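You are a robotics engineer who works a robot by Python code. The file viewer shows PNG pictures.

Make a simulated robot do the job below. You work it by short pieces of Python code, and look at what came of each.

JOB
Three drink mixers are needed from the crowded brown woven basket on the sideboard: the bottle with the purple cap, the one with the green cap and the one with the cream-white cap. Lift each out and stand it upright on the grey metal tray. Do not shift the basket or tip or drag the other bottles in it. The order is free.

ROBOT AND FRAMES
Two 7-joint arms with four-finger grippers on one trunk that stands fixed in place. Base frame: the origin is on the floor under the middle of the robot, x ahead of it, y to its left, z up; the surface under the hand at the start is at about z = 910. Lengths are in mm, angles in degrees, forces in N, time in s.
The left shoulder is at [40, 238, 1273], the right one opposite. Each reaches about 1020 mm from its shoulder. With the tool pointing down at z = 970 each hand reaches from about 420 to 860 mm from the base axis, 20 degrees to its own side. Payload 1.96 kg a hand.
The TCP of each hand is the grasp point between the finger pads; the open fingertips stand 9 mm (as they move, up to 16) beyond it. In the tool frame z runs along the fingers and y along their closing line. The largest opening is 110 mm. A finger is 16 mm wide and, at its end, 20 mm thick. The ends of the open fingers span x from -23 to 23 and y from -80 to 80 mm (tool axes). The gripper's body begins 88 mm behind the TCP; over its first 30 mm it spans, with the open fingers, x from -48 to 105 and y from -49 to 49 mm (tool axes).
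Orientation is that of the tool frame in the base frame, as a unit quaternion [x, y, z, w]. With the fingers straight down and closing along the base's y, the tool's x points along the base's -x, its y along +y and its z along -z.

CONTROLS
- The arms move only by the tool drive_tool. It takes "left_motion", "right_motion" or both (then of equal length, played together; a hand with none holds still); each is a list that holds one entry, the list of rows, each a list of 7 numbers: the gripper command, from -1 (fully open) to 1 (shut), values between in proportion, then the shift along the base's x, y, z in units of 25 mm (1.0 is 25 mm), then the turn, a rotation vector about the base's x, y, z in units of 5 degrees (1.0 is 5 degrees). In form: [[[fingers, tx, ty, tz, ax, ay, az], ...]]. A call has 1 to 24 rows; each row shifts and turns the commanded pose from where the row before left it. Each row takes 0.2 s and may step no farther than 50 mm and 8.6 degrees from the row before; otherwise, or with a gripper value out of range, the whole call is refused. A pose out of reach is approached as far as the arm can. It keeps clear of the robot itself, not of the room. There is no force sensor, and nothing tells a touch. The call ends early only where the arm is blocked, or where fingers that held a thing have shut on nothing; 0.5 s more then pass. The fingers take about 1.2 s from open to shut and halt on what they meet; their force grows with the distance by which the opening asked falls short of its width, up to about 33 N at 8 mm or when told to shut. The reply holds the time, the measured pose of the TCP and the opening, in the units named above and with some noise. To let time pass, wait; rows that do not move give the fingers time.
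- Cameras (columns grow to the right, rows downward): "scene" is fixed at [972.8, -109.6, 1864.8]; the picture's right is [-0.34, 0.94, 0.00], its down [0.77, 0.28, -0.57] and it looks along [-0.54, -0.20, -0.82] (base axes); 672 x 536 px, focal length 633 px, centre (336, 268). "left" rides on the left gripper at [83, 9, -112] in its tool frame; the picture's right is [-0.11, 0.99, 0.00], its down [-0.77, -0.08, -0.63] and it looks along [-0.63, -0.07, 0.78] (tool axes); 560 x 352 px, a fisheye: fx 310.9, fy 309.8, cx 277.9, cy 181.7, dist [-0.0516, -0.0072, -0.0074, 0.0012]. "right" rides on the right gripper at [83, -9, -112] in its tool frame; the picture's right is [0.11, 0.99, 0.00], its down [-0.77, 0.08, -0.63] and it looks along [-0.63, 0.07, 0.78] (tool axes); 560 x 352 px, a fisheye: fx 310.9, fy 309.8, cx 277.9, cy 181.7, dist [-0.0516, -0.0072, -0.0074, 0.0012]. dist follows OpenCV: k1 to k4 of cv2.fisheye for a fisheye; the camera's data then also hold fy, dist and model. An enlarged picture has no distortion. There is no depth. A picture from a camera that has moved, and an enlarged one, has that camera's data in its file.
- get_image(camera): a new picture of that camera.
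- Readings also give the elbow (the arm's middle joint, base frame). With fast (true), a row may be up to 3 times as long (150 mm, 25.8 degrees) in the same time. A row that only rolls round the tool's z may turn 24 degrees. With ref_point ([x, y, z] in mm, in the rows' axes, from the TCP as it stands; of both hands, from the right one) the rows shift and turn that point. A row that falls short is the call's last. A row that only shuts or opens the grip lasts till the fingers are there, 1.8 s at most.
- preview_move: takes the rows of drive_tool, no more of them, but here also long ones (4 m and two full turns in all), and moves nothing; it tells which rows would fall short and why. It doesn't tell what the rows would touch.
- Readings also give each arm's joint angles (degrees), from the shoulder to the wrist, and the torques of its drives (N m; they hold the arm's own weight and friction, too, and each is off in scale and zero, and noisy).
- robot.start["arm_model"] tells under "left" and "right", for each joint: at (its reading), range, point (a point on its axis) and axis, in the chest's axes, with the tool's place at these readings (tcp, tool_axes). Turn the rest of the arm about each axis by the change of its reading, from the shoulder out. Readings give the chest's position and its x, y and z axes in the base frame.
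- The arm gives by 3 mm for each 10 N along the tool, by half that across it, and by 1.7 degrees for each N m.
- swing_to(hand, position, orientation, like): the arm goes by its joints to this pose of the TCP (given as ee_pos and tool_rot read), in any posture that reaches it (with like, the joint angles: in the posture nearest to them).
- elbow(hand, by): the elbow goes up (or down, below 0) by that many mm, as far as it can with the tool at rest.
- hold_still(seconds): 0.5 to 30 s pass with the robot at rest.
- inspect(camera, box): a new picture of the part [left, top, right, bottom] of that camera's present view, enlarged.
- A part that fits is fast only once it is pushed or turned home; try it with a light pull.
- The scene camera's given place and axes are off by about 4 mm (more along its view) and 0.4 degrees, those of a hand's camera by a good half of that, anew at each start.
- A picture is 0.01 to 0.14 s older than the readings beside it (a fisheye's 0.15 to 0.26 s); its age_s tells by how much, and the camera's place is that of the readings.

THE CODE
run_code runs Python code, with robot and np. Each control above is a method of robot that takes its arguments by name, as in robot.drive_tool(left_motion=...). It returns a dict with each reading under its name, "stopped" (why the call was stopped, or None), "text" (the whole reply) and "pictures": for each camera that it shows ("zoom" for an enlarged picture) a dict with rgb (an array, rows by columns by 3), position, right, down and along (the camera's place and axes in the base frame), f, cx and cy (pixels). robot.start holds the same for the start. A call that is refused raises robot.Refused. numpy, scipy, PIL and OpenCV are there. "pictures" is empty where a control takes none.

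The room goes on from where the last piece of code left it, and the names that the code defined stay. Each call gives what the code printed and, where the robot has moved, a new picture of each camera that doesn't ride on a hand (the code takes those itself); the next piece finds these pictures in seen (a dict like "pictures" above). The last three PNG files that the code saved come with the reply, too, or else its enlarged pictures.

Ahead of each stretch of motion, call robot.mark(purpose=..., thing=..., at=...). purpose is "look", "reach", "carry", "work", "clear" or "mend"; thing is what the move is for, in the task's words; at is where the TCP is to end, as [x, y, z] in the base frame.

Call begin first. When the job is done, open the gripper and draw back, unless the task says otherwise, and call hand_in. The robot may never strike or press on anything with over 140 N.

Request:
begin()

```text
The code runs in /workdir/runs/start0.
time: 0.0
left_ee_pos: [359.7, -65.1, 1212.3]
left_tool_rot: [0.265, 0.964, -0.001, -0.001]
left_opening: 110.2
left_joint angles: [109.8, 7.9, -82.1, 117.6, -102.9, 109.4, -134.9]
left_joint torques: [23.02, 0.0, 10.93, -3.91, 0.04, 0.13, 0.01]
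left_elbow: [456.8, 267.6, 1427.1]
right_ee_pos: [473.2, -537.9, 1240.8]
right_tool_rot: [0.267, 0.964, 0.0, 0.0]
right_opening: 110.0
right_joint angles: [104.8, -9.0, 77.9, 99.9, 28.1, 126.4, 72.1]
right_joint torques: [25.04, -3.82, -9.69, -2.97, 0.1, -0.18, 0.39]
right_elbow: [464.6, -199.1, 1392.4]
chest position: [-0.6, -0.7, 1273.2]
chest axes: [[1.0, 0.0, 0.0], [0.0, 1.0, 0.0], [0.0, 0.0, 1.0]]
at 0 s; pictures: scene
```

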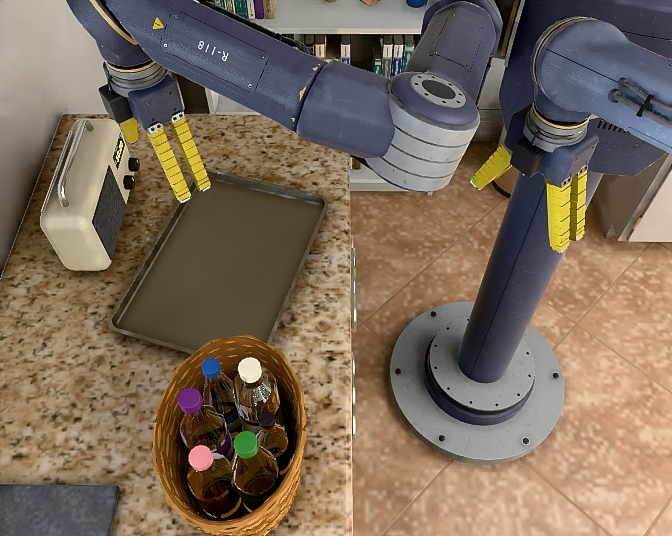

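```python
print(robot.start.keys())
print(robot.start['text'])
print(robot.start['arm_model'])
from PIL import Image
def sv(p,name):
    Image.fromarray(p['rgb'].astype(np.uint8)).save(name)
S0=robot.start['pictures']['scene']
print({k:v for k,v in S0.items() if k!='rgb'})
z=robot.inspect(camera='scene',box=[130,320,330,536])
Z0=z['pictures']['zoom']; sv(Z0,'z0.png');print({k:v for k,v in Z0.items() if k!='rgb'},Z0['rgb'].shape)
r=robot.get_image(camera='right'); R0=r['pictures']['right']; sv(R0,'r0.png');print({k:v for k,v in R0.items() if k!='rgb'})
r=robot.get_image(camera='left'); L0=r['pictures']['left']; sv(L0,'l0.png');print({k:v for k,v in L0.items() if k!='rgb'})
```

```text
dict_keys(['stopped', 'text', 'time', 'left_ee_pos', 'left_tool_rot', 'left_opening', 'left_joint angles', 'left_joint torques', 'left_elbow', 'right_ee_pos', 'right_tool_rot', 'right_opening', 'right_joint angles', 'right_joint torques', 'right_elbow', 'chest position', 'chest axes', 'pictures', 'arm_model'])
time: 0.0
left_ee_pos: [359.7, -65.1, 1212.3]
left_tool_rot: [0.265, 0.964, -0.001, -0.001]
left_opening: 110.2
left_joint angles: [109.8, 7.9, -82.1, 117.6, -102.9, 109.4, -134.9]
left_joint torques: [23.02, 0.0, 10.93, -3.91, 0.04, 0.13, 0.01]
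left_elbow: [456.8, 267.6, 1427.1]
right_ee_pos: [473.2, -537.9, 1240.8]
right_tool_rot: [0.267, 0.964, 0.0, 0.0]
right_opening: 110.0
right_joint angles: [104.8, -9.0, 77.9, 99.9, 28.1, 126.4, 72.1]
right_joint torques: [25.04, -3.82, -9.69, -2.97, 0.1, -0.18, 0.39]
right_elbow: [464.6, -199.1, 1392.4]
chest position: [-0.6, -0.7, 1273.2]
chest axes: [[1.0, 0.0, 0.0], [0.0, 1.0, 0.0], [0.0, 0.0, 1.0]]
{'left': {'at': [109.79, 7.88, -82.07, 117.63, -102.95, 109.39, -134.94], 'range': [[-66.0, 170.0], [-23.0, 147.0], [-147.0, 147.0], [2.0, 144.0], [-164.0, 164.0], [-164.0, 164.0], [-172.0, 172.0]], 'point': [[40.0, 161.1, 0.0], [40.0, 238.3, 0.0], [163.7, 256.5, 44.5], [455.1, 266.5, 154.2], [444.1, 153.0, 166.8], [359.9, -64.9, 166.9], [359.8, -65.0, 111.9]], 'axis': [[0.0, -1.0, 0.0], [-0.3386, 0.0, 0.9409], [-0.932, -0.1371, -0.3354], [0.3532, -0.1367, -0.9255], [0.3604, 0.9328, -0.0003], [0.8403, 0.2117, 0.499], [0.001, 0.0012, 1.0]], 'slides': [False, False, False, False, False, False, False], 'tcp': [359.7, -65.2, -61.0], 'tool_axes': [[-0.8586, 0.5126, 0.0002], [0.5126, 0.8586, -0.0016], [-0.001, -0.0012, -1.0]]}, 'right': {'at': [104.8, -8.99, 77.88, 99.93, 28.1, 126.38, 72.08], 'range': [[-66.0, 170.0], [-23.0, 147.0], [-147.0, 147.0], [2.0, 144.0], [-164.0, 164.0], [-164.0, 164.0], [-172.0, 172.0]], 'point': [[40.0, -161.1, 0.0], [40.0, -238.3, 0.0], [166.8, -217.6, 33.5], [465.7, -201.1, 119.7], [489.4, -309.1, 150.7], [472.6, -537.5, 196.2], [472.6, -537.6, 141.2]], 'axis': [[0.0, -1.0, 0.0], [0.2555, 0.0, -0.9668], [0.9549, 0.1562, 0.2523], [0.2815, -0.2074, -0.9369], [-0.0721, -0.9782, 0.1949], [0.5692, -0.6529, -0.4998], [0.0003, -0.0004, -1.0]], 'slides': [False, False, False, False, False, False, False], 'tcp': [472.6, -537.6, -31.6], 'tool_axes': [[-0.8572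, 0.515, -0.0004], [0.515, 0.8572, -0.0002], [0.0003, -0.0004, -1.0]]}}
{'position': array([ 972.8, -109.6, 1864.8]), 'right': array([-0.345 ,  0.9386,  0.    ]), 'down': array([ 0.7695,  0.2828, -0.5727]), 'along': array([-0.5375, -0.1975, -0.8198]), 'f': 633.2, 'cx': 336.0, 'cy': 268.0, 'age_s': 0.07}
{'position': array([ 972.8, -109.6, 1864.8]), 'right': array([-0.345 ,  0.9386,  0.    ]), 'down': array([ 0.7695,  0.2828, -0.5727]), 'along': array([-0.5375, -0.1975, -0.8198]), 'f': 1571.3, 'cx': 599.0, 'cy': -129.0, 'age_s': 0.07} (536, 672, 3)
{'position': array([ 395.6, -503.3, 1353.4]), 'right': array([ 4.217e-01,  9.068e-01, -3.000e-04]), 'down': array([ 0.704 , -0.3272,  0.6302]), 'along': array([ 0.5714, -0.266 , -0.7764]), 'f': 310.9, 'cx': 277.9, 'cy': 181.7, 'fy': 309.8, 'dist': array([-0.0516, -0.0072, -0.0074,  0.0012]), 'model': 'fisheye', 'age_s': 0.208}
{'position': array([ 292.5,  -14.3, 1324.5]), 'right': array([ 0.6   ,  0.8   , -0.0023]), 'down': array([ 0.6221, -0.4648,  0.63  ]), 'along': array([ 0.5028, -0.3795, -0.7766]), 'f': 310.9, 'cx': 277.9, 'cy': 181.7, 'fy': 309.8, 'dist': array([-0.0516, -0.0072, -0.0074,  0.0012]), 'model': 'fisheye', 'age_s': 0.201}
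at 0 s; pictures: z0.png, r0.png, l0.png
```

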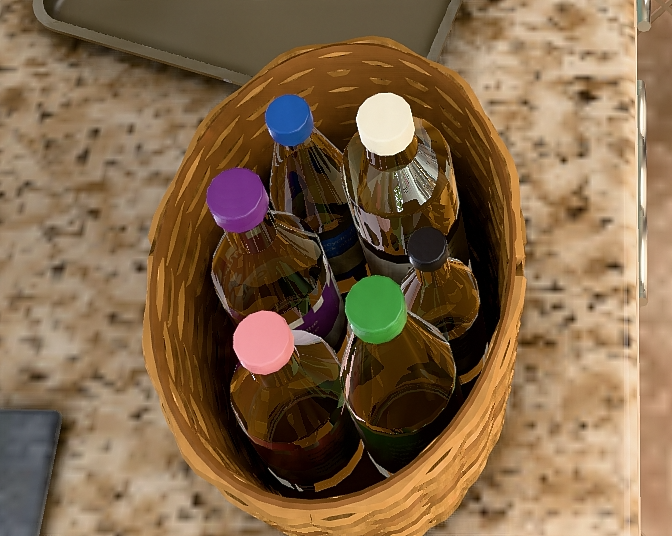

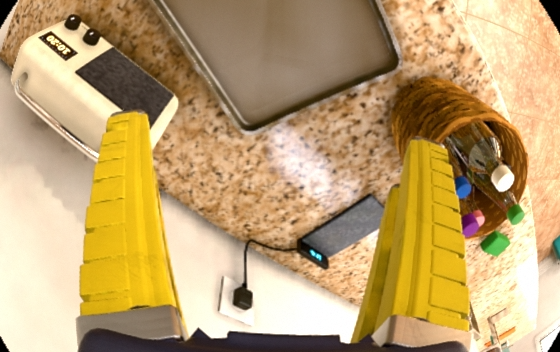

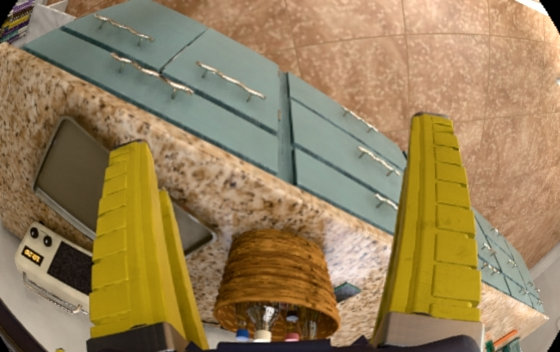

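```python
import cv2
def ray(p,u,v):
    if p.get('model')=='fisheye':
        K=np.array([[p['f'],0,p['cx']],[0,p['fy'],p['cy']],[0,0,1]])
        xy=cv2.fisheye.undistortPoints(np.array([[[u,v]]],float),K,np.array(p['dist'],float))[0,0]
    else:
        xy=[(u-p['cx'])/p['f'],(v-p['cy'])/p.get('fy',p['f'])]
    d=np.array(p['right'])*xy[0]+np.array(p['down'])*xy[1]+np.array(p['along'])
    return np.array(p['position'],float),d/np.linalg.norm(d)
def proj(p,P):
    P=np.atleast_2d(P)-p['position']
    c=np.stack([P@p['right'],P@p['down'],P@p['along']],1)
    if p.get('model')=='fisheye':
        r=np.hypot(c[:,0],c[:,1]);th=np.arctan2(r,c[:,2]);k=p['dist']
        td=th*(1+k[0]*th**2+k[1]*th**4+k[2]*th**6+k[3]*th**8)
        return np.stack([p['cx']+p['f']*td*c[:,0]/r,p['cy']+p['fy']*td*c[:,1]/r],1)
    return np.stack([p['cx']+p['f']*c[:,0]/c[:,2],p['cy']+p.get('fy',p['f'])*c[:,1]/c[:,2]],1)
def atz(p,u,v,z):
    o,d=ray(p,u,v);return o+d*(z-o[2])/d[2]
def tri(*obs):
    A=np.zeros((3,3));b=np.zeros(3);rs=[]
    for p,u,v in obs:
        o,d=ray(p,u,v);M=np.eye(3)-np.outer(d,d);A+=M;b+=M@o;rs.append((M,o))
    X=np.linalg.solve(A,b)
    return X.round(1),[round(float(np.linalg.norm(M@(X-o))),1) for M,o in rs]
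np.set_printoptions(suppress=True,precision=2)
ZR=robot.inspect(camera='right',box=[380,60,560,280])['pictures']['zoom'];sv(ZR,'zr.png')
ZL=robot.inspect(camera='left',box=[190,210,370,352])['pictures']['zoom'];sv(ZL,'zl.png')
ZS=robot.inspect(camera='scene',box=[165,345,305,480])['pictures']['zoom'];sv(ZS,'zs.png')
for p in (ZR,ZL,ZS): print({k:v for k,v in p.items() if k!='rgb'},p['rgb'].shape)
```

```text
{'position': array([ 395.6, -503.3, 1353.4]), 'right': array([ 0.42,  0.91, -0.  ]), 'down': array([ 0.7 , -0.33,  0.63]), 'along': array([ 0.57, -0.27, -0.78]), 'f': 417.0, 'cx': -143.3, 'cy': 316.2, 'age_s': 0.208} (560, 560, 3)
{'position': array([ 292.5,  -14.3, 1324.5]), 'right': array([ 0.6,  0.8, -0. ]), 'down': array([ 0.62, -0.46,  0.63]), 'along': array([ 0.5 , -0.38, -0.78]), 'f': 814.5, 'cx': 272.7, 'cy': -23.8, 'age_s': 0.201} (560, 560, 3)
{'position': array([ 972.8, -109.6, 1864.8]), 'right': array([-0.34,  0.94,  0.  ]), 'down': array([ 0.77,  0.28, -0.57]), 'along': array([-0.54, -0.2 , -0.82]), 'f': 2514.1, 'cx': 737.0, 'cy': -305.7, 'age_s': 0.07} (536, 672, 3)
at 0 s; pictures: zr.png, zl.png, zs.png
```

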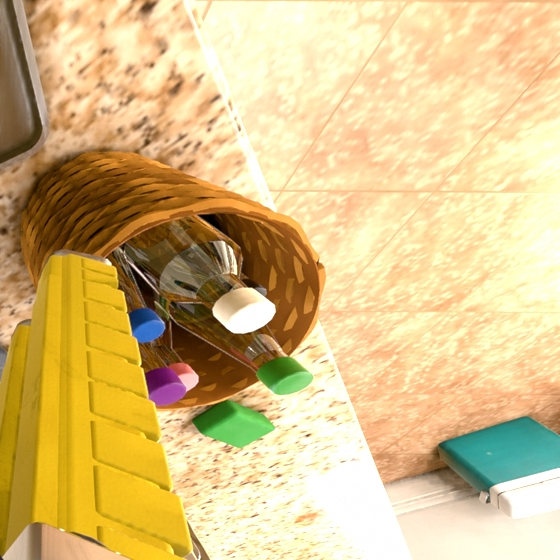

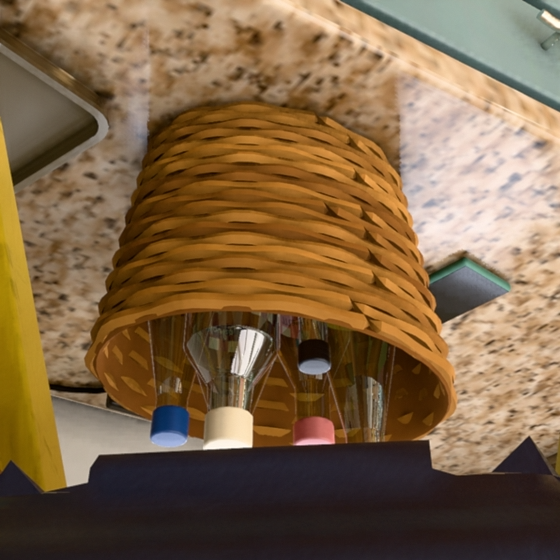

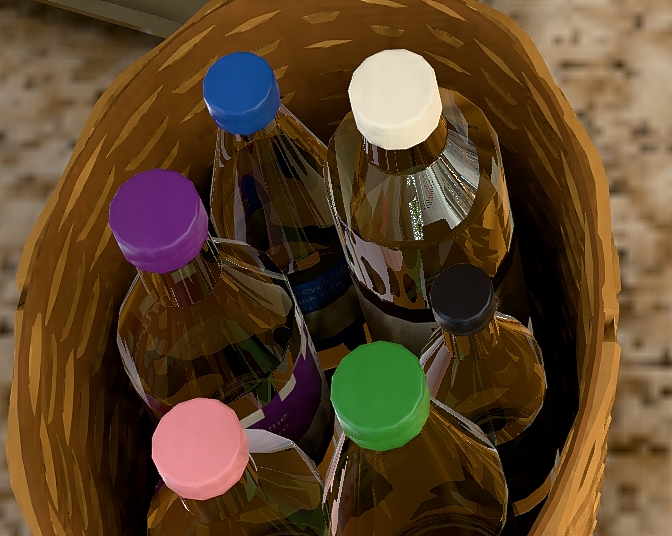

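```python
C={}
for n,o in dict(cream=[(ZS,393,88),(ZR,247,317)],green=[(ZS,379,382),(ZR,289,381)],purple=[(ZS,156,209),(ZR,165,393)],blue=[(ZS,240,84),(ZR,147,331),(ZL,169,440)],pink=[(ZS,199,440),(ZR,183,381),(ZL,313,442)],black=[(ZS,462,291),(ZL,314,367)]).items():
    C[n],e=tri(*o);print(n,C[n],e, 'dist',np.dot(C[n]-ZS['position'],ZS['along'])/ZS['f'])
for uv in [(110,327),(326,199),(198,171),(272,355)]: print(uv,atz(S0,*uv,925))
for uv in [(247,128),(402,65)]: print(uv,atz(R0,*uv,925))
print(tri((S0,110,327),(R0,247,129)))
ZR2=robot.inspect(camera='right',box=[440,155,540,245])['pictures']['zoom'];sv(ZR2,'zr.png')
ZT=robot.inspect(camera='scene',box=[30,100,360,380])['pictures']['zoom'];sv(ZT,'zt.png')
```

```text
cream [ 674.  -336.5 1130.6] [0.6, 0.6] dist 0.32111487609880274
green [ 763.3 -299.5 1130.6] [1.1, 1.1] dist 0.29911644723758
purple [ 737.4 -388.  1130.9] [0.8, 0.8] dist 0.3115081818543414
blue [ 683.1 -389.6 1113. ] [0.6, 2.5, 2.4] dist 0.3290797462312557
pink [ 788.2 -353.  1091.5] [2.3, 2.3, 0.7] dist 0.3107455312040094
black [ 714.  -299.6 1084.1] [0.4, 0.4] dist 0.3248271190485661
(110, 327) [ 603.99 -654.38  925.  ]
(326, 199) [ 208.56 -411.3   925.  ]
(198, 171) [ 227.97 -681.36  925.  ]
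(272, 355) [ 557.65 -374.77  925.  ]
(247, 128) [ 591.08 -648.11  925.  ]
(402, 65) [ 584.34 -386.16  925.  ]
(array([ 599.4, -656.5,  914.1]), [3.8, 3.8])
at 0 s; pictures: zr.png, zt.png
```

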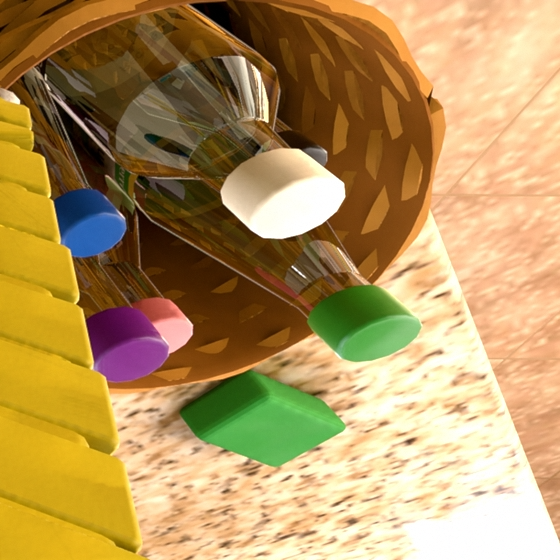

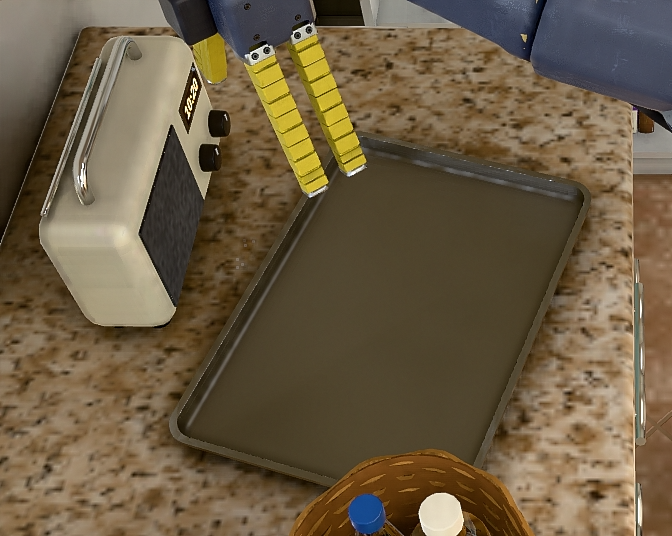

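```python
from scipy.spatial.transform import Rotation as Rot
def Rdown(a):  # closing line at angle a from base x
    a=np.radians(a);y=np.array([np.cos(a),np.sin(a),0]);z=np.array([0,0,-1.]);return Rot.from_matrix(np.stack([np.cross(y,z),y,z],1))
cur_p=np.array(robot.start['right_ee_pos'],float);cur_R=Rot.from_quat(robot.start['right_tool_rot'])
def gcmd(w): return float(np.clip(1-2*w/110,-1,1))
def rows_from(poses,p=None,R=None):
    p=cur_p if p is None else p;R=cur_R if R is None else R;out=[]
    for g,P,Q in poses:
        P=np.array(P,float)
        out.append([float(g)]+list(map(float,(P-p)/25))+list(map(float,(Q*R.inv()).as_rotvec(degrees=True)/5)));p=P;R=Q
    return out
def prev(poses):
    r=robot.preview_move(right_motion=[rows_from(poses)]);print(r['text']);return r
r=prev([(0,[674,-336,1190],Rdown(25)),(0,[674,-336,1118],Rdown(25)),(0,[674,-336,1335],Rdown(25)),(0,[330,-520,1300],Rdown(25)),(0,[330,-520,1115],Rdown(25)),(0,[330,-520,1190],Rdown(25)),
 (0,[737,-388,1190],Rdown(75)),(0,[737,-388,1118],Rdown(75)),(0,[737,-388,1345],Rdown(75)),(0,[440,-570,1300],Rdown(50)),(0,[440,-570,1115],Rdown(50)),(0,[440,-570,1190],Rdown(50)),
 (0,[763,-300,1190],Rdown(75)),(0,[763,-300,1118],Rdown(75)),(0,[763,-300,1310],Rdown(75)),(0,[763,-300,1340],Rdown(75))])
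print(r.keys())
# rim
rimS=[(370,37),(440,68),(490,125),(520,200),(524,280),(505,370),(460,440),(400,495),(320,510),(240,490),(185,440),(150,370),(146,290),(160,210),(200,130),(255,75),(310,48)]
rimL=[(85,358),(100,330),(150,307),(230,300),(300,305),(370,325),(420,350),(450,380),(456,405)]
im=ZL['rgb'].copy();im2=ZR['rgb'].copy()
for z,c in [(1050,(255,0,0)),(1065,(0,255,0)),(1080,(0,0,255))]:
    P=np.array([atz(Z0,u,v,z) for u,v in rimS])
    cv2.polylines(im,[proj(ZL,P).astype(np.int32)],True,c,1);cv2.polylines(im2,[proj(ZR,P).astype(np.int32)],True,c,1)
Image.fromarray(np.hstack([im,im2])).save('rim.png')
ZG=robot.inspect(camera='scene',box=[450,100,630,270])['pictures']['zoom'];sv(ZG,'zg.png')
```

```text
right hand would fall short: row 1, 2, 3 (row 1: the arm would meet the other arm; short by 35.0 mm and 4.0 degrees; another posture of the arm reaches the last pose)
dict_keys(['stopped', 'text', 'right hand would fall short', 'pictures'])
at 0 s; pictures: scene, rim.png, zg.png
```

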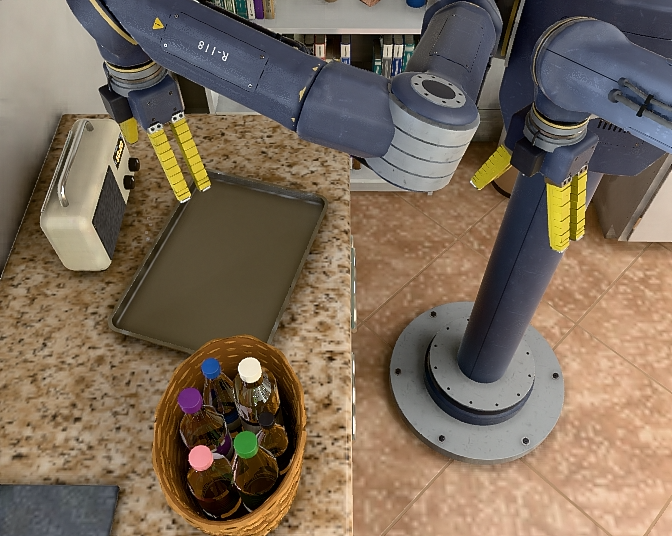

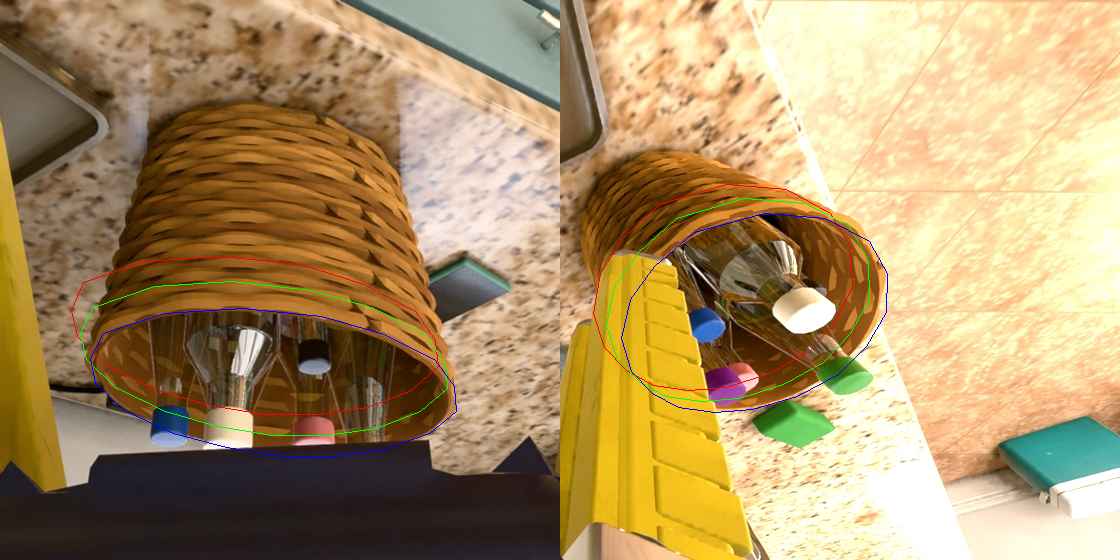

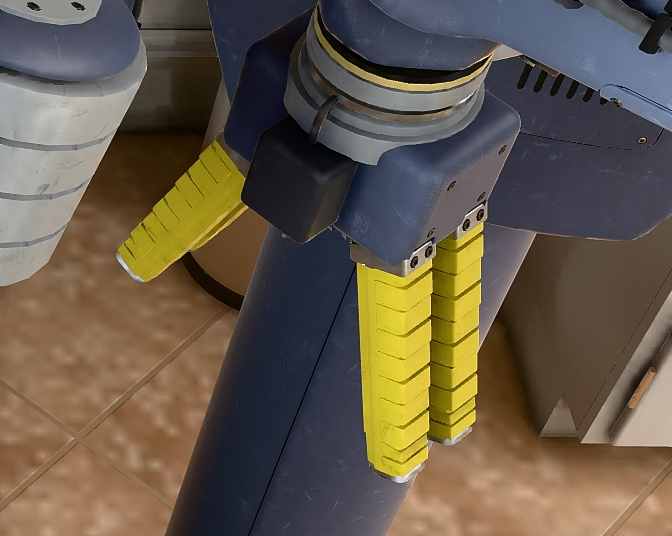

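```python
def seq(c,a,zl,pl,b):
    return [(0,[c[0],c[1],1180],Rdown(a)),(0,[c[0],c[1],1118],Rdown(a)),(0,[c[0],c[1],zl],Rdown(a)),(0,[pl[0],pl[1],1280],Rdown(b)),(0,[pl[0],pl[1],1112],Rdown(b)),(0,[pl[0],pl[1],1180],Rdown(b))]
r=prev(seq(C['purple'],70,1335,(330,-570),60)+seq(C['cream'],25,1330,(510,-580),25)+seq(C['green'],45,1320,(440,-465),45))
r=prev(seq(C['green'],60,1320,(330,-570),60)+seq(C['cream'],25,1330,(510,-580),25))
for dy in (40,60,80,100):
    rr=rows_from(seq(C['cream'],25,1330,(330,-540),35)+seq(C['purple'],70,1335,(470,-590),60)+seq(C['green'],45,1320,(490,-465),45))
    ll=[[-1,0,dy/25,0,0,0,0]]+[[-1,0,0,0,0,0,0]]*(len(rr)-1)
    print(dy,robot.preview_move(right_motion=[rr],left_motion=[ll])['text'])
print(np.array([atz(Z0,u,v,1078) for u,v in rimS]))
```

```text
right hand would fall short: row 7, 8, 9 (row 7: the arm would meet the other arm; short by 47.0 mm and 4.0 degrees; another posture of the arm reaches the last pose)
right hand would fall short: row 7, 8, 9 (row 7: the arm would meet the other arm; short by 46.0 mm and 4.0 degrees; another posture of the arm reaches the last pose)
40 right hand would fall short: row 1, 2, 3 (row 1: the arm would meet the other arm; short by 18.0 mm and 2.0 degrees; another posture of the arm reaches the last pose)
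60 every row is in reach
80 every row is in reach
100 every row is in reach
[[ 609.99 -381.68 1078.  ]
 [ 614.42 -336.41 1078.  ]
 [ 637.19 -296.64 1078.  ]
 [ 672.19 -264.9  1078.  ]
 [ 712.34 -246.59 1078.  ]
 [ 758.76 -238.29 1078.  ]
 [ 797.91 -246.04 1078.  ]
 [ 831.39 -262.92 1078.  ]
 [ 850.74 -295.82 1078.  ]
 [ 855.74 -335.79 1078.  ]
 [ 844.16 -371.86 1078.  ]
 [ 819.99 -404.86 1078.  ]
 [ 784.42 -427.3  1078.  ]
 [ 743.36 -442.15 1078.  ]
 [ 694.76 -444.58 1078.  ]
 [ 654.2  -431.89 1078.  ]
 [ 628.15 -410.57 1078.  ]]
at 0 s; pictures: scene
```

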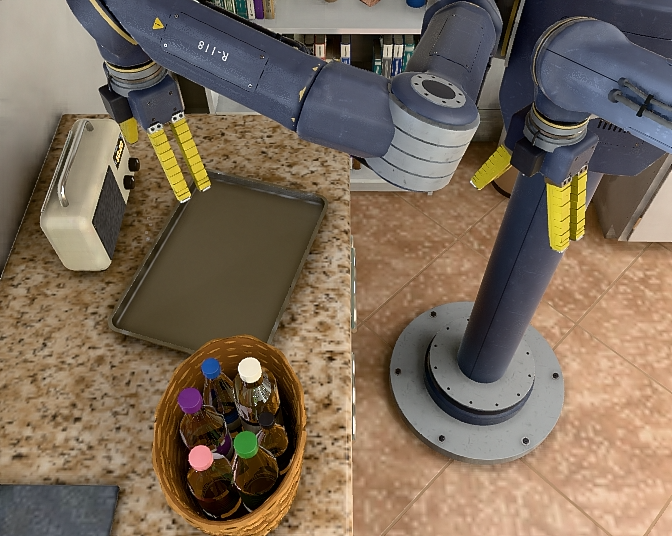

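```python
from scipy.spatial.transform import Slerp
from scipy.special import comb
def bez(pts,n=200):
    pts=np.array(pts,float);k=len(pts)-1;t=np.linspace(0,1,n)[:,None]
    return sum(comb(k,i)*t**i*(1-t)**(k-i)*pts[i] for i in range(k+1))
def prof(n,ra=0.35,rb=0.35):
    t=np.linspace(0,1,1001);v=np.minimum(1,np.minimum(t/ra,(1-t)/rb));v=np.sin(v*np.pi/2)**1.5;s=np.cumsum(v);s/=s[-1]
    return np.interp(np.arange(1,n+1)/n,t,s)
def plan(path,n,R1,g0,g1,rr=(0,1),gr=(0,1),ra=.35,rb=.35):
    L=np.r_[0,np.cumsum(np.linalg.norm(np.diff(path,axis=0),axis=1))];s=prof(n,ra,rb)
    P=np.stack([np.interp(s*L[-1],L,path[:,i]) for i in range(3)],1)
    sl=Slerp([0,1],Rot.concatenate([cur_R,R1]))
    f=lambda x,r:np.clip((x-r[0])/(r[1]-r[0]),0,1)
    return [(g0+(g1-g0)*f(x,gr),p,sl(f(x,rr))) for x,p in zip(s,P)]
def show(r):
    print('t',r['time'],'stopped',r['stopped'],'pos',r['right_ee_pos'],'cmd',cur_p,'roterr',(Rot.from_quat(r['right_tool_rot'])*cur_R.inv()).as_rotvec(degrees=True),'open',r['right_opening'],'tq',r['right_joint torques'],'q',r['right_joint angles'],'elb',r['right_elbow'])
def go(poses,left=None):
    global cur_p,cur_R,last
    rr=rows_from(poses)
    kw=dict(right_motion=[rr])
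    if left is not None: kw['left_motion']=[left]
    r=robot.drive_tool(**kw);cur_p=np.array(poses[-1][1],float);cur_R=poses[-1][2];last=r;show(r)
    if r['stopped'] or 'short' in r['text']: print(r['text'])
    return r
T=np.array([674,-336.5,1168])
ps=plan(bez([cur_p,[600,-410,1235],[T[0],T[1],1215],T]),13,Rdown(25),-1,gcmd(58),rr=(0,.9),gr=(0,.8))
s=np.r_[0,prof(9),[1]*4];ll=[[-1,0,float(d*110/25),0,0,0,0] for d in np.diff(s)]
pv=robot.preview_move(right_motion=[rows_from(ps)],left_motion=[ll]);print(pv['text'])
if 'every row' in pv['text']:
    robot.mark(purpose='reach',thing='bottle with the cream-white cap',at=T.tolist())
    r=go(ps,ll);print(r['pictures'].keys())
    R1=robot.get_image(camera='right')['pictures']['right'];sv(R1,'r1.png')
    ZR1=robot.inspect(camera='right',box=[160,40,400,280])['pictures']['zoom'];sv(ZR1,'zr.png')
    for n in C: print(n,proj(ZR1,C[n]))
    L1=robot.get_image(camera='left')['pictures']['left'];sv(L1,'l1.png')
```

```text
every row is in reach
t 3.0 stopped None pos [672.3, -336.0, 1169.3] cmd [ 674.  -336.5 1168. ] roterr [-0.1   0.06 -0.09] open 59.1 tq [28.95, -2.81, -8.81, 0.21, 0.01, -0.21, 0.32] q [86.8, -22.3, 63.8, 78.7, 36.3, 150.2, 129.0] elb [463.2, -97.1, 1262.2]
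dict_keys([])
cream [[277.26 228.  ]]
green [[607.86 272.49]]
purple [[355.24 421.43]]
blue [[220.42 330.49]]
pink [[501.09 342.08]]
black [[443.05 126.13]]
at 3 s; pictures: scene, r1.png, zr.png, l1.png
```

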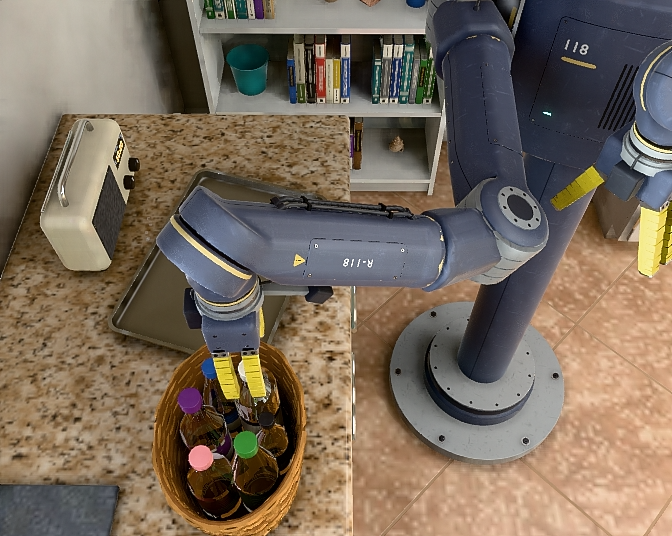

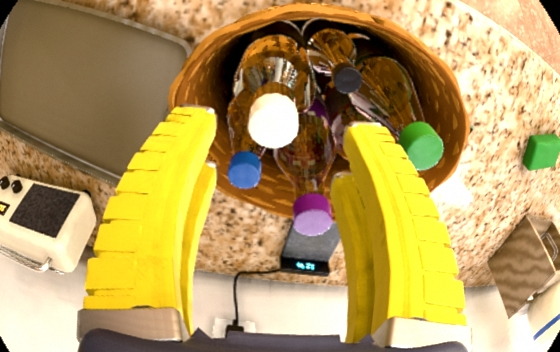

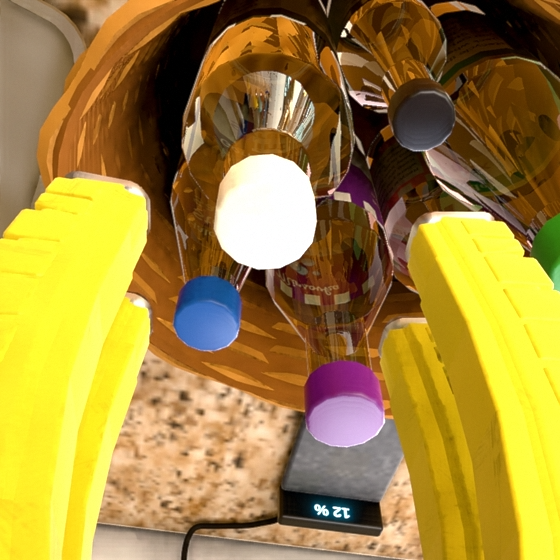

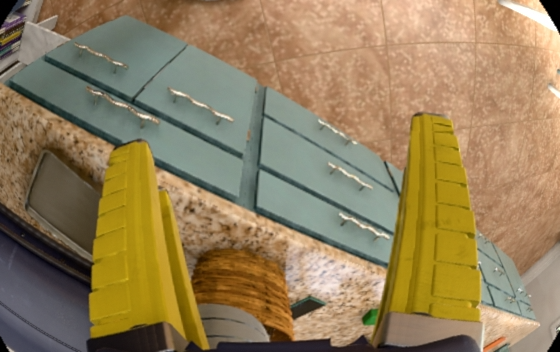

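```python
ZR1b=robot.inspect(camera='right',box=[190,70,370,250])['pictures']['zoom']
Image.fromarray(ZR1b['rgb']).resize((1120,1120),Image.BICUBIC).save('zr.png')
ZR1c=robot.inspect(camera='right',box=[380,105,460,185])['pictures']['zoom'];sv(ZR1c,'zc.png')
print({k:v for k,v in ZR1.items() if k!='rgb'})
print({k:v for k,v in ZR1b.items() if k!='rgb'})
tp=np.array(last['right_ee_pos']);tR=Rot.from_quat(last['right_tool_rot'])
for uv in [(149,195),(147,228),(151,310),(148,335),(413,222),(408,258),(383,325),(380,352)]:
    print(uv,tR.inv().apply(atz(ZR1,*uv,tp[2]-13)-tp))
print('cream',tri((ZS,393,88),(ZR,247,317),(ZR1,266,224)),atz(ZR1,266,224,1130.6))
print('purple',tri((ZS,156,209),(ZR,165,393),(ZR1,344,416)),atz(ZR1,344,416,1130.6))
print('blue',tri((ZS,240,84),(ZR,147,331),(ZR1,207,325)),atz(ZR1,207,325,1113))
print('black',tri((ZS,462,291),(ZL,314,367),(ZR1,425,121)),atz(ZR1,425,121,1084))
```

```text
{'position': array([ 630. , -264.3, 1281.3]), 'right': array([ 0.86,  0.52, -0.  ]), 'down': array([ 0.4 , -0.66,  0.63]), 'along': array([ 0.32, -0.54, -0.77]), 'f': 619.6, 'cx': 274.1, 'cy': 336.6, 'age_s': 0.22}
{'position': array([ 630. , -264.3, 1281.3]), 'right': array([ 0.86,  0.52, -0.  ]), 'down': array([ 0.4 , -0.66,  0.63]), 'along': array([ 0.32, -0.54, -0.77]), 'f': 885.2, 'cx': 272.7, 'cy': 351.4, 'age_s': 0.22}
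(149, 195) [ 18.24 -29.18  13.03]
(147, 228) [  9.94 -29.8   13.04]
(151, 310) [-13.47 -29.31  13.06]
(148, 335) [-21.73 -30.23  13.07]
(413, 222) [18.03 30.07 12.93]
(408, 258) [ 8.58 31.26 12.94]
(383, 325) [-11.8   29.78  12.96]
(380, 352) [-20.85  30.97  12.97]
cream (array([ 672.6, -337. , 1130.3]), [1.5, 1.0, 1.8]) [ 670.72 -337.05 1130.6 ]
purple (array([ 735.7, -388.7, 1130.1]), [1.7, 1.7, 2.3]) [ 732.63 -388.05 1130.6 ]
blue (array([ 680.5, -390.9, 1111.1]), [1.8, 1.1, 2.0]) [ 677.99 -389.87 1113.  ]
black (array([ 711.9, -300.3, 1082.9]), [1.4, 2.7, 3.5]) [ 708.   -301.33 1084.  ]
at 3 s; pictures: zr.png, zc.png
```

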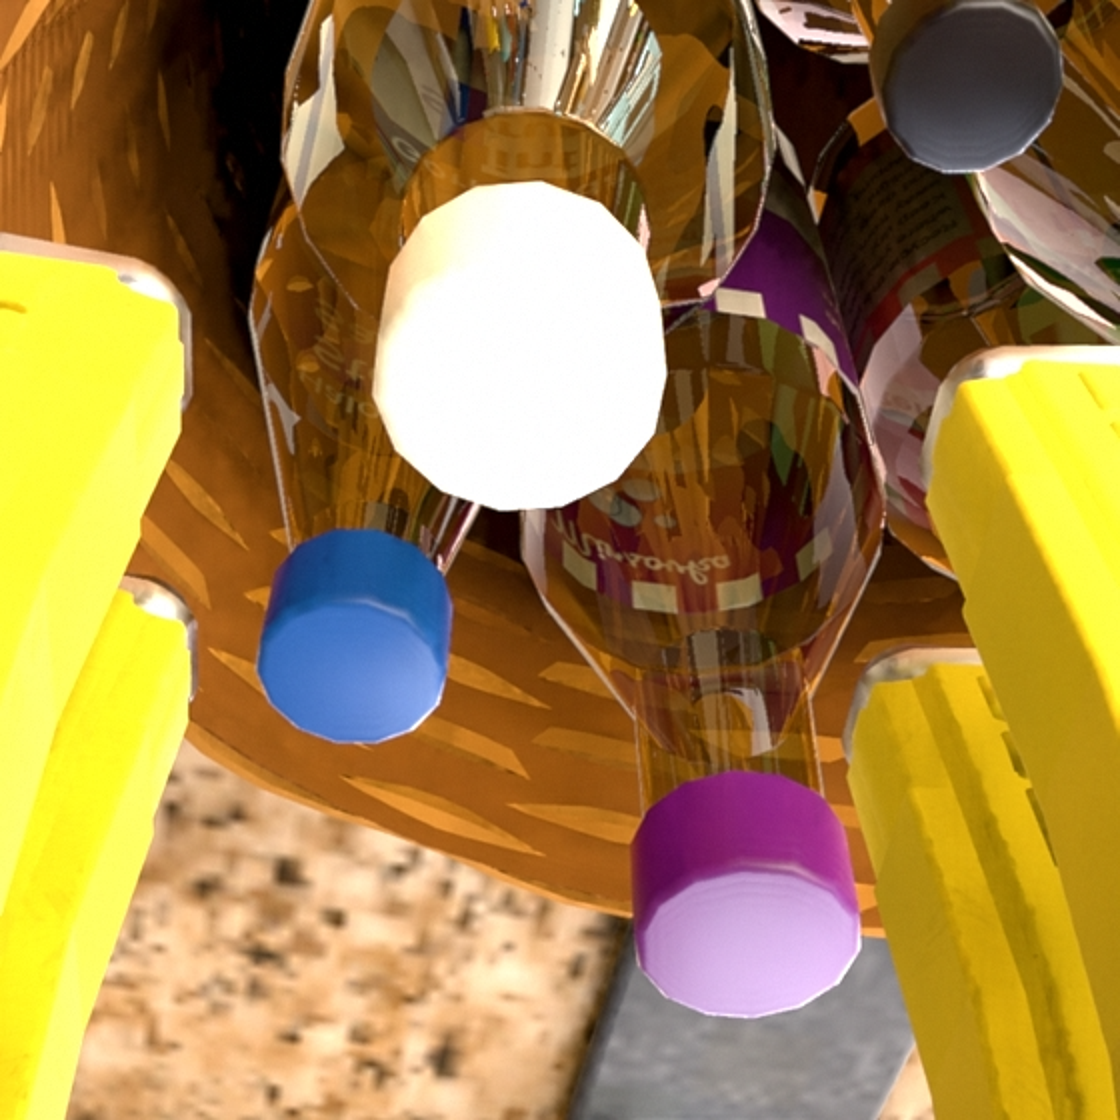

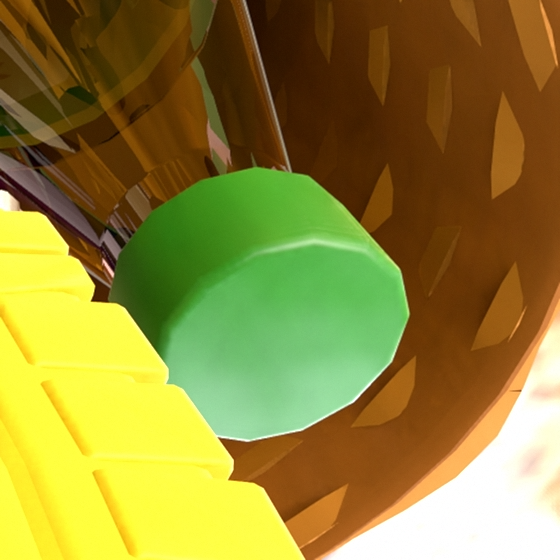

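```python
print(atz(ZR1b,260,190,1130.3),atz(ZR1b,374,470,1130.3),atz(ZR1c,286,340,1130.3),tri((ZS,379,382),(ZR,289,381),(ZR1c,286,340)))
T=np.array([672,-337.2,1119.5])
robot.mark(purpose='reach',thing='bottle with the cream-white cap',at=T.tolist())
r=go(plan(bez([cur_p,T]),5,cur_R,gcmd(58),gcmd(50)))
A=robot.inspect(camera='right',box=[170,70,390,290])['pictures']['zoom']
def circ(c,r,n=48):
    t=np.linspace(0,2*np.pi,n);return np.stack([c[0]+r*np.cos(t),c[1]+r*np.sin(t),np.full(n,c[2])],1)
def ov(p,cs,name):
    im=np.ascontiguousarray(p['rgb'].copy())
    for c,r,col in cs: cv2.polylines(im,[(proj(p,circ(c,r))*16).astype(np.int32)],True,col,1,cv2.LINE_AA,4)
    if name: Image.fromarray(im).save(name)
    return im
tp=np.array(r['right_ee_pos']);ov(A,[([tp[0],tp[1],1130.3],14.7,(255,0,0))],'zr.png')
```

```text
[ 670.56 -337.2  1130.3 ] [ 734.2  -389.62 1130.3 ] [ 761.67 -300.72 1130.3 ] (array([ 762.7, -300.1, 1130.2]), [1.1, 1.4, 1.0])
t 4.5 stopped None pos [672.4, -335.8, 1120.9] cmd [ 672.  -337.2 1119.5] roterr [-0.1   0.06  0.07] open 50.0 tq [30.14, -3.2, -7.73, 1.66, -0.09, -0.04, 0.25] q [80.3, -22.1, 60.5, 81.1, 42.1, 149.9, 129.4] elb [457.9, -97.9, 1217.4]
at 5 s; pictures: scene, zr.png
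```

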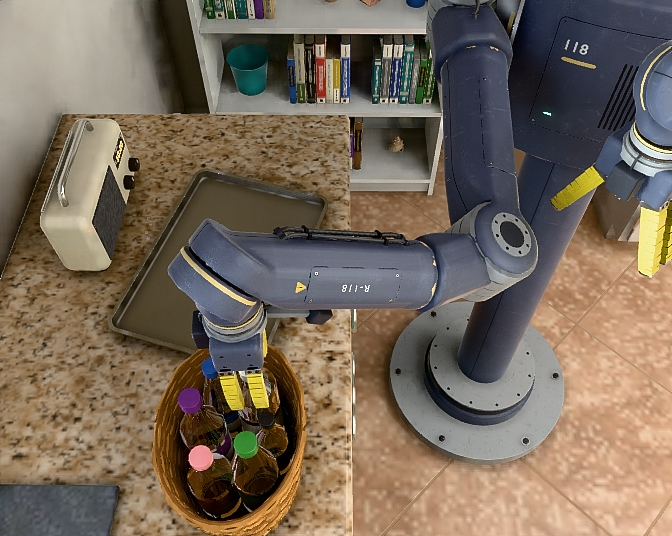

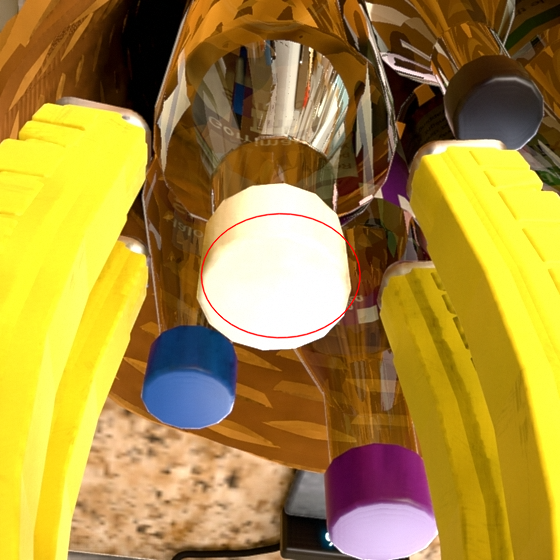

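```python
T=cur_p+[-1.2,-1.0,0]
r=go([(gcmd(38),T,cur_R),(1,T,cur_R),(1,T,cur_R)])
A=robot.inspect(camera='right',box=[170,70,390,290])['pictures']['zoom'];A_cream0=A
tp=np.array(r['right_ee_pos']);ov(A,[([tp[0],tp[1],1130.3],14.7,(255,0,0))],'zr.png')
B=robot.inspect(camera='scene',box=[130,320,330,536])['pictures']['zoom'];sv(B,'zs.png')
grip_cream=tp.copy()
```

```text
t 5.6 stopped None pos [669.6, -336.6, 1120.4] cmd [ 670.8 -338.2 1119.5] roterr [-0.1   0.06  0.07] open 10.7 tq [29.95, -0.83, -8.72, 1.87, -0.21, -0.35, 0.35] q [80.2, -22.2, 60.7, 81.4, 42.1, 149.8, 129.2] elb [456.3, -99.1, 1217.7]
at 6 s; pictures: scene, zr.png, zs.png
```

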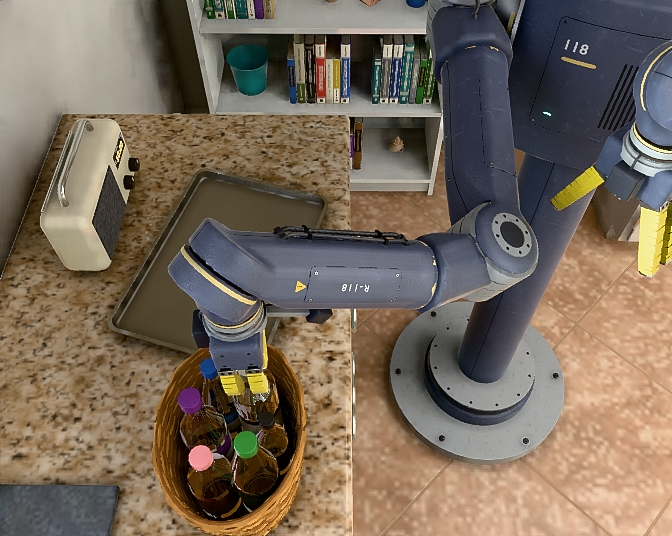

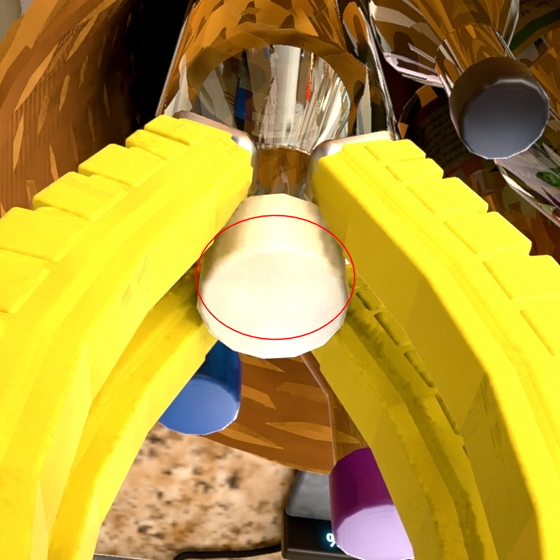

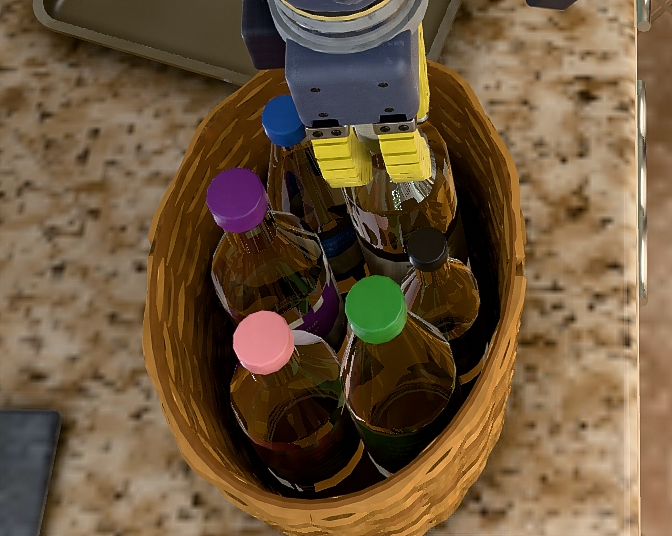

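```python
B=robot.inspect(camera='scene',box=[165,345,305,480])['pictures']['zoom']
Image.fromarray(np.hstack([ZS['rgb'],B['rgb']])).save('zs.png')
A=robot.inspect(camera='right',box=[170,70,390,290]);print(A['text']);A=A['pictures']['zoom'];sv(A,'zr.png')
print(atz(A,275,295,1130.3),tR.inv().apply(atz(A,275,295,1130.3)-tp))
sv(robot.get_image(camera='right')['pictures']['right'],'r.png')
```

```text
2.28 times; it has an f, cx and cy of its own
[ 671.34 -339.42 1130.3 ] [-3.3   0.37 -9.9 ]
at 6 s; pictures: zs.png, zr.png, r.png
```

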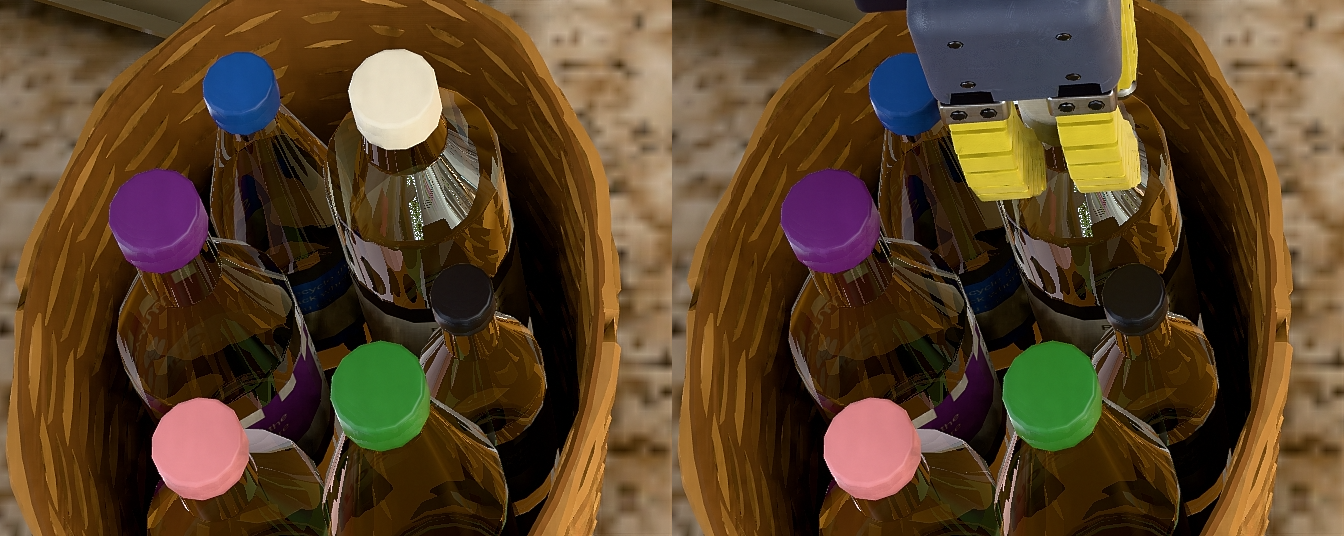

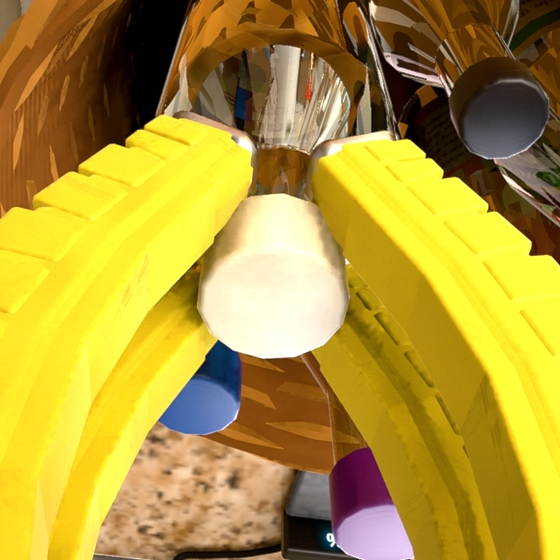

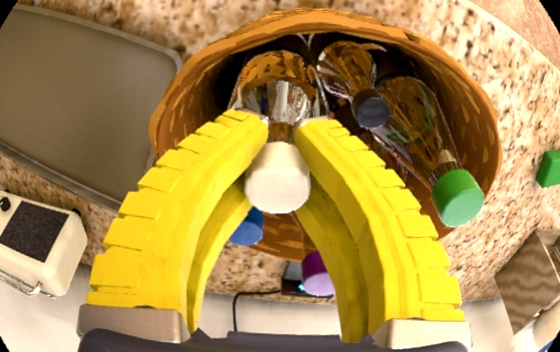

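```python
robot.mark(purpose='carry',thing='bottle with the cream-white cap',at=[345,-535,1117])
p0=cur_p.copy();d=np.array([-0.6,2.6,0])
r=go([(1,p0+d*a+[0,0,z],cur_R) for a,z in [(.7,1.5),(1,6),(1,14),(1,25),(1,38),(1,50)]])
B=robot.inspect(camera='scene',box=[165,345,305,480])['pictures']['zoom']
Image.fromarray(np.hstack([ZS['rgb'],B['rgb']])).save('zs.png')
A=robot.inspect(camera='right',box=[170,70,390,290])['pictures']['zoom']
Image.fromarray(np.hstack([A_cream0['rgb'],A['rgb']])).save('zr.png')
```

```text
t 7.2 stopped None pos [668.6, -335.9, 1171.1] cmd [ 670.2 -335.6 1169.5] roterr [-0.06 -0.1   0.07] open 9.7 tq [32.08, -2.53, -9.91, 0.62, 0.01, -0.12, 0.37] q [86.7, -22.6, 63.7, 79.9, 35.3, 150.9, 127.4] elb [463.3, -93.7, 1263.5]
at 7 s; pictures: scene, zs.png, zr.png
```

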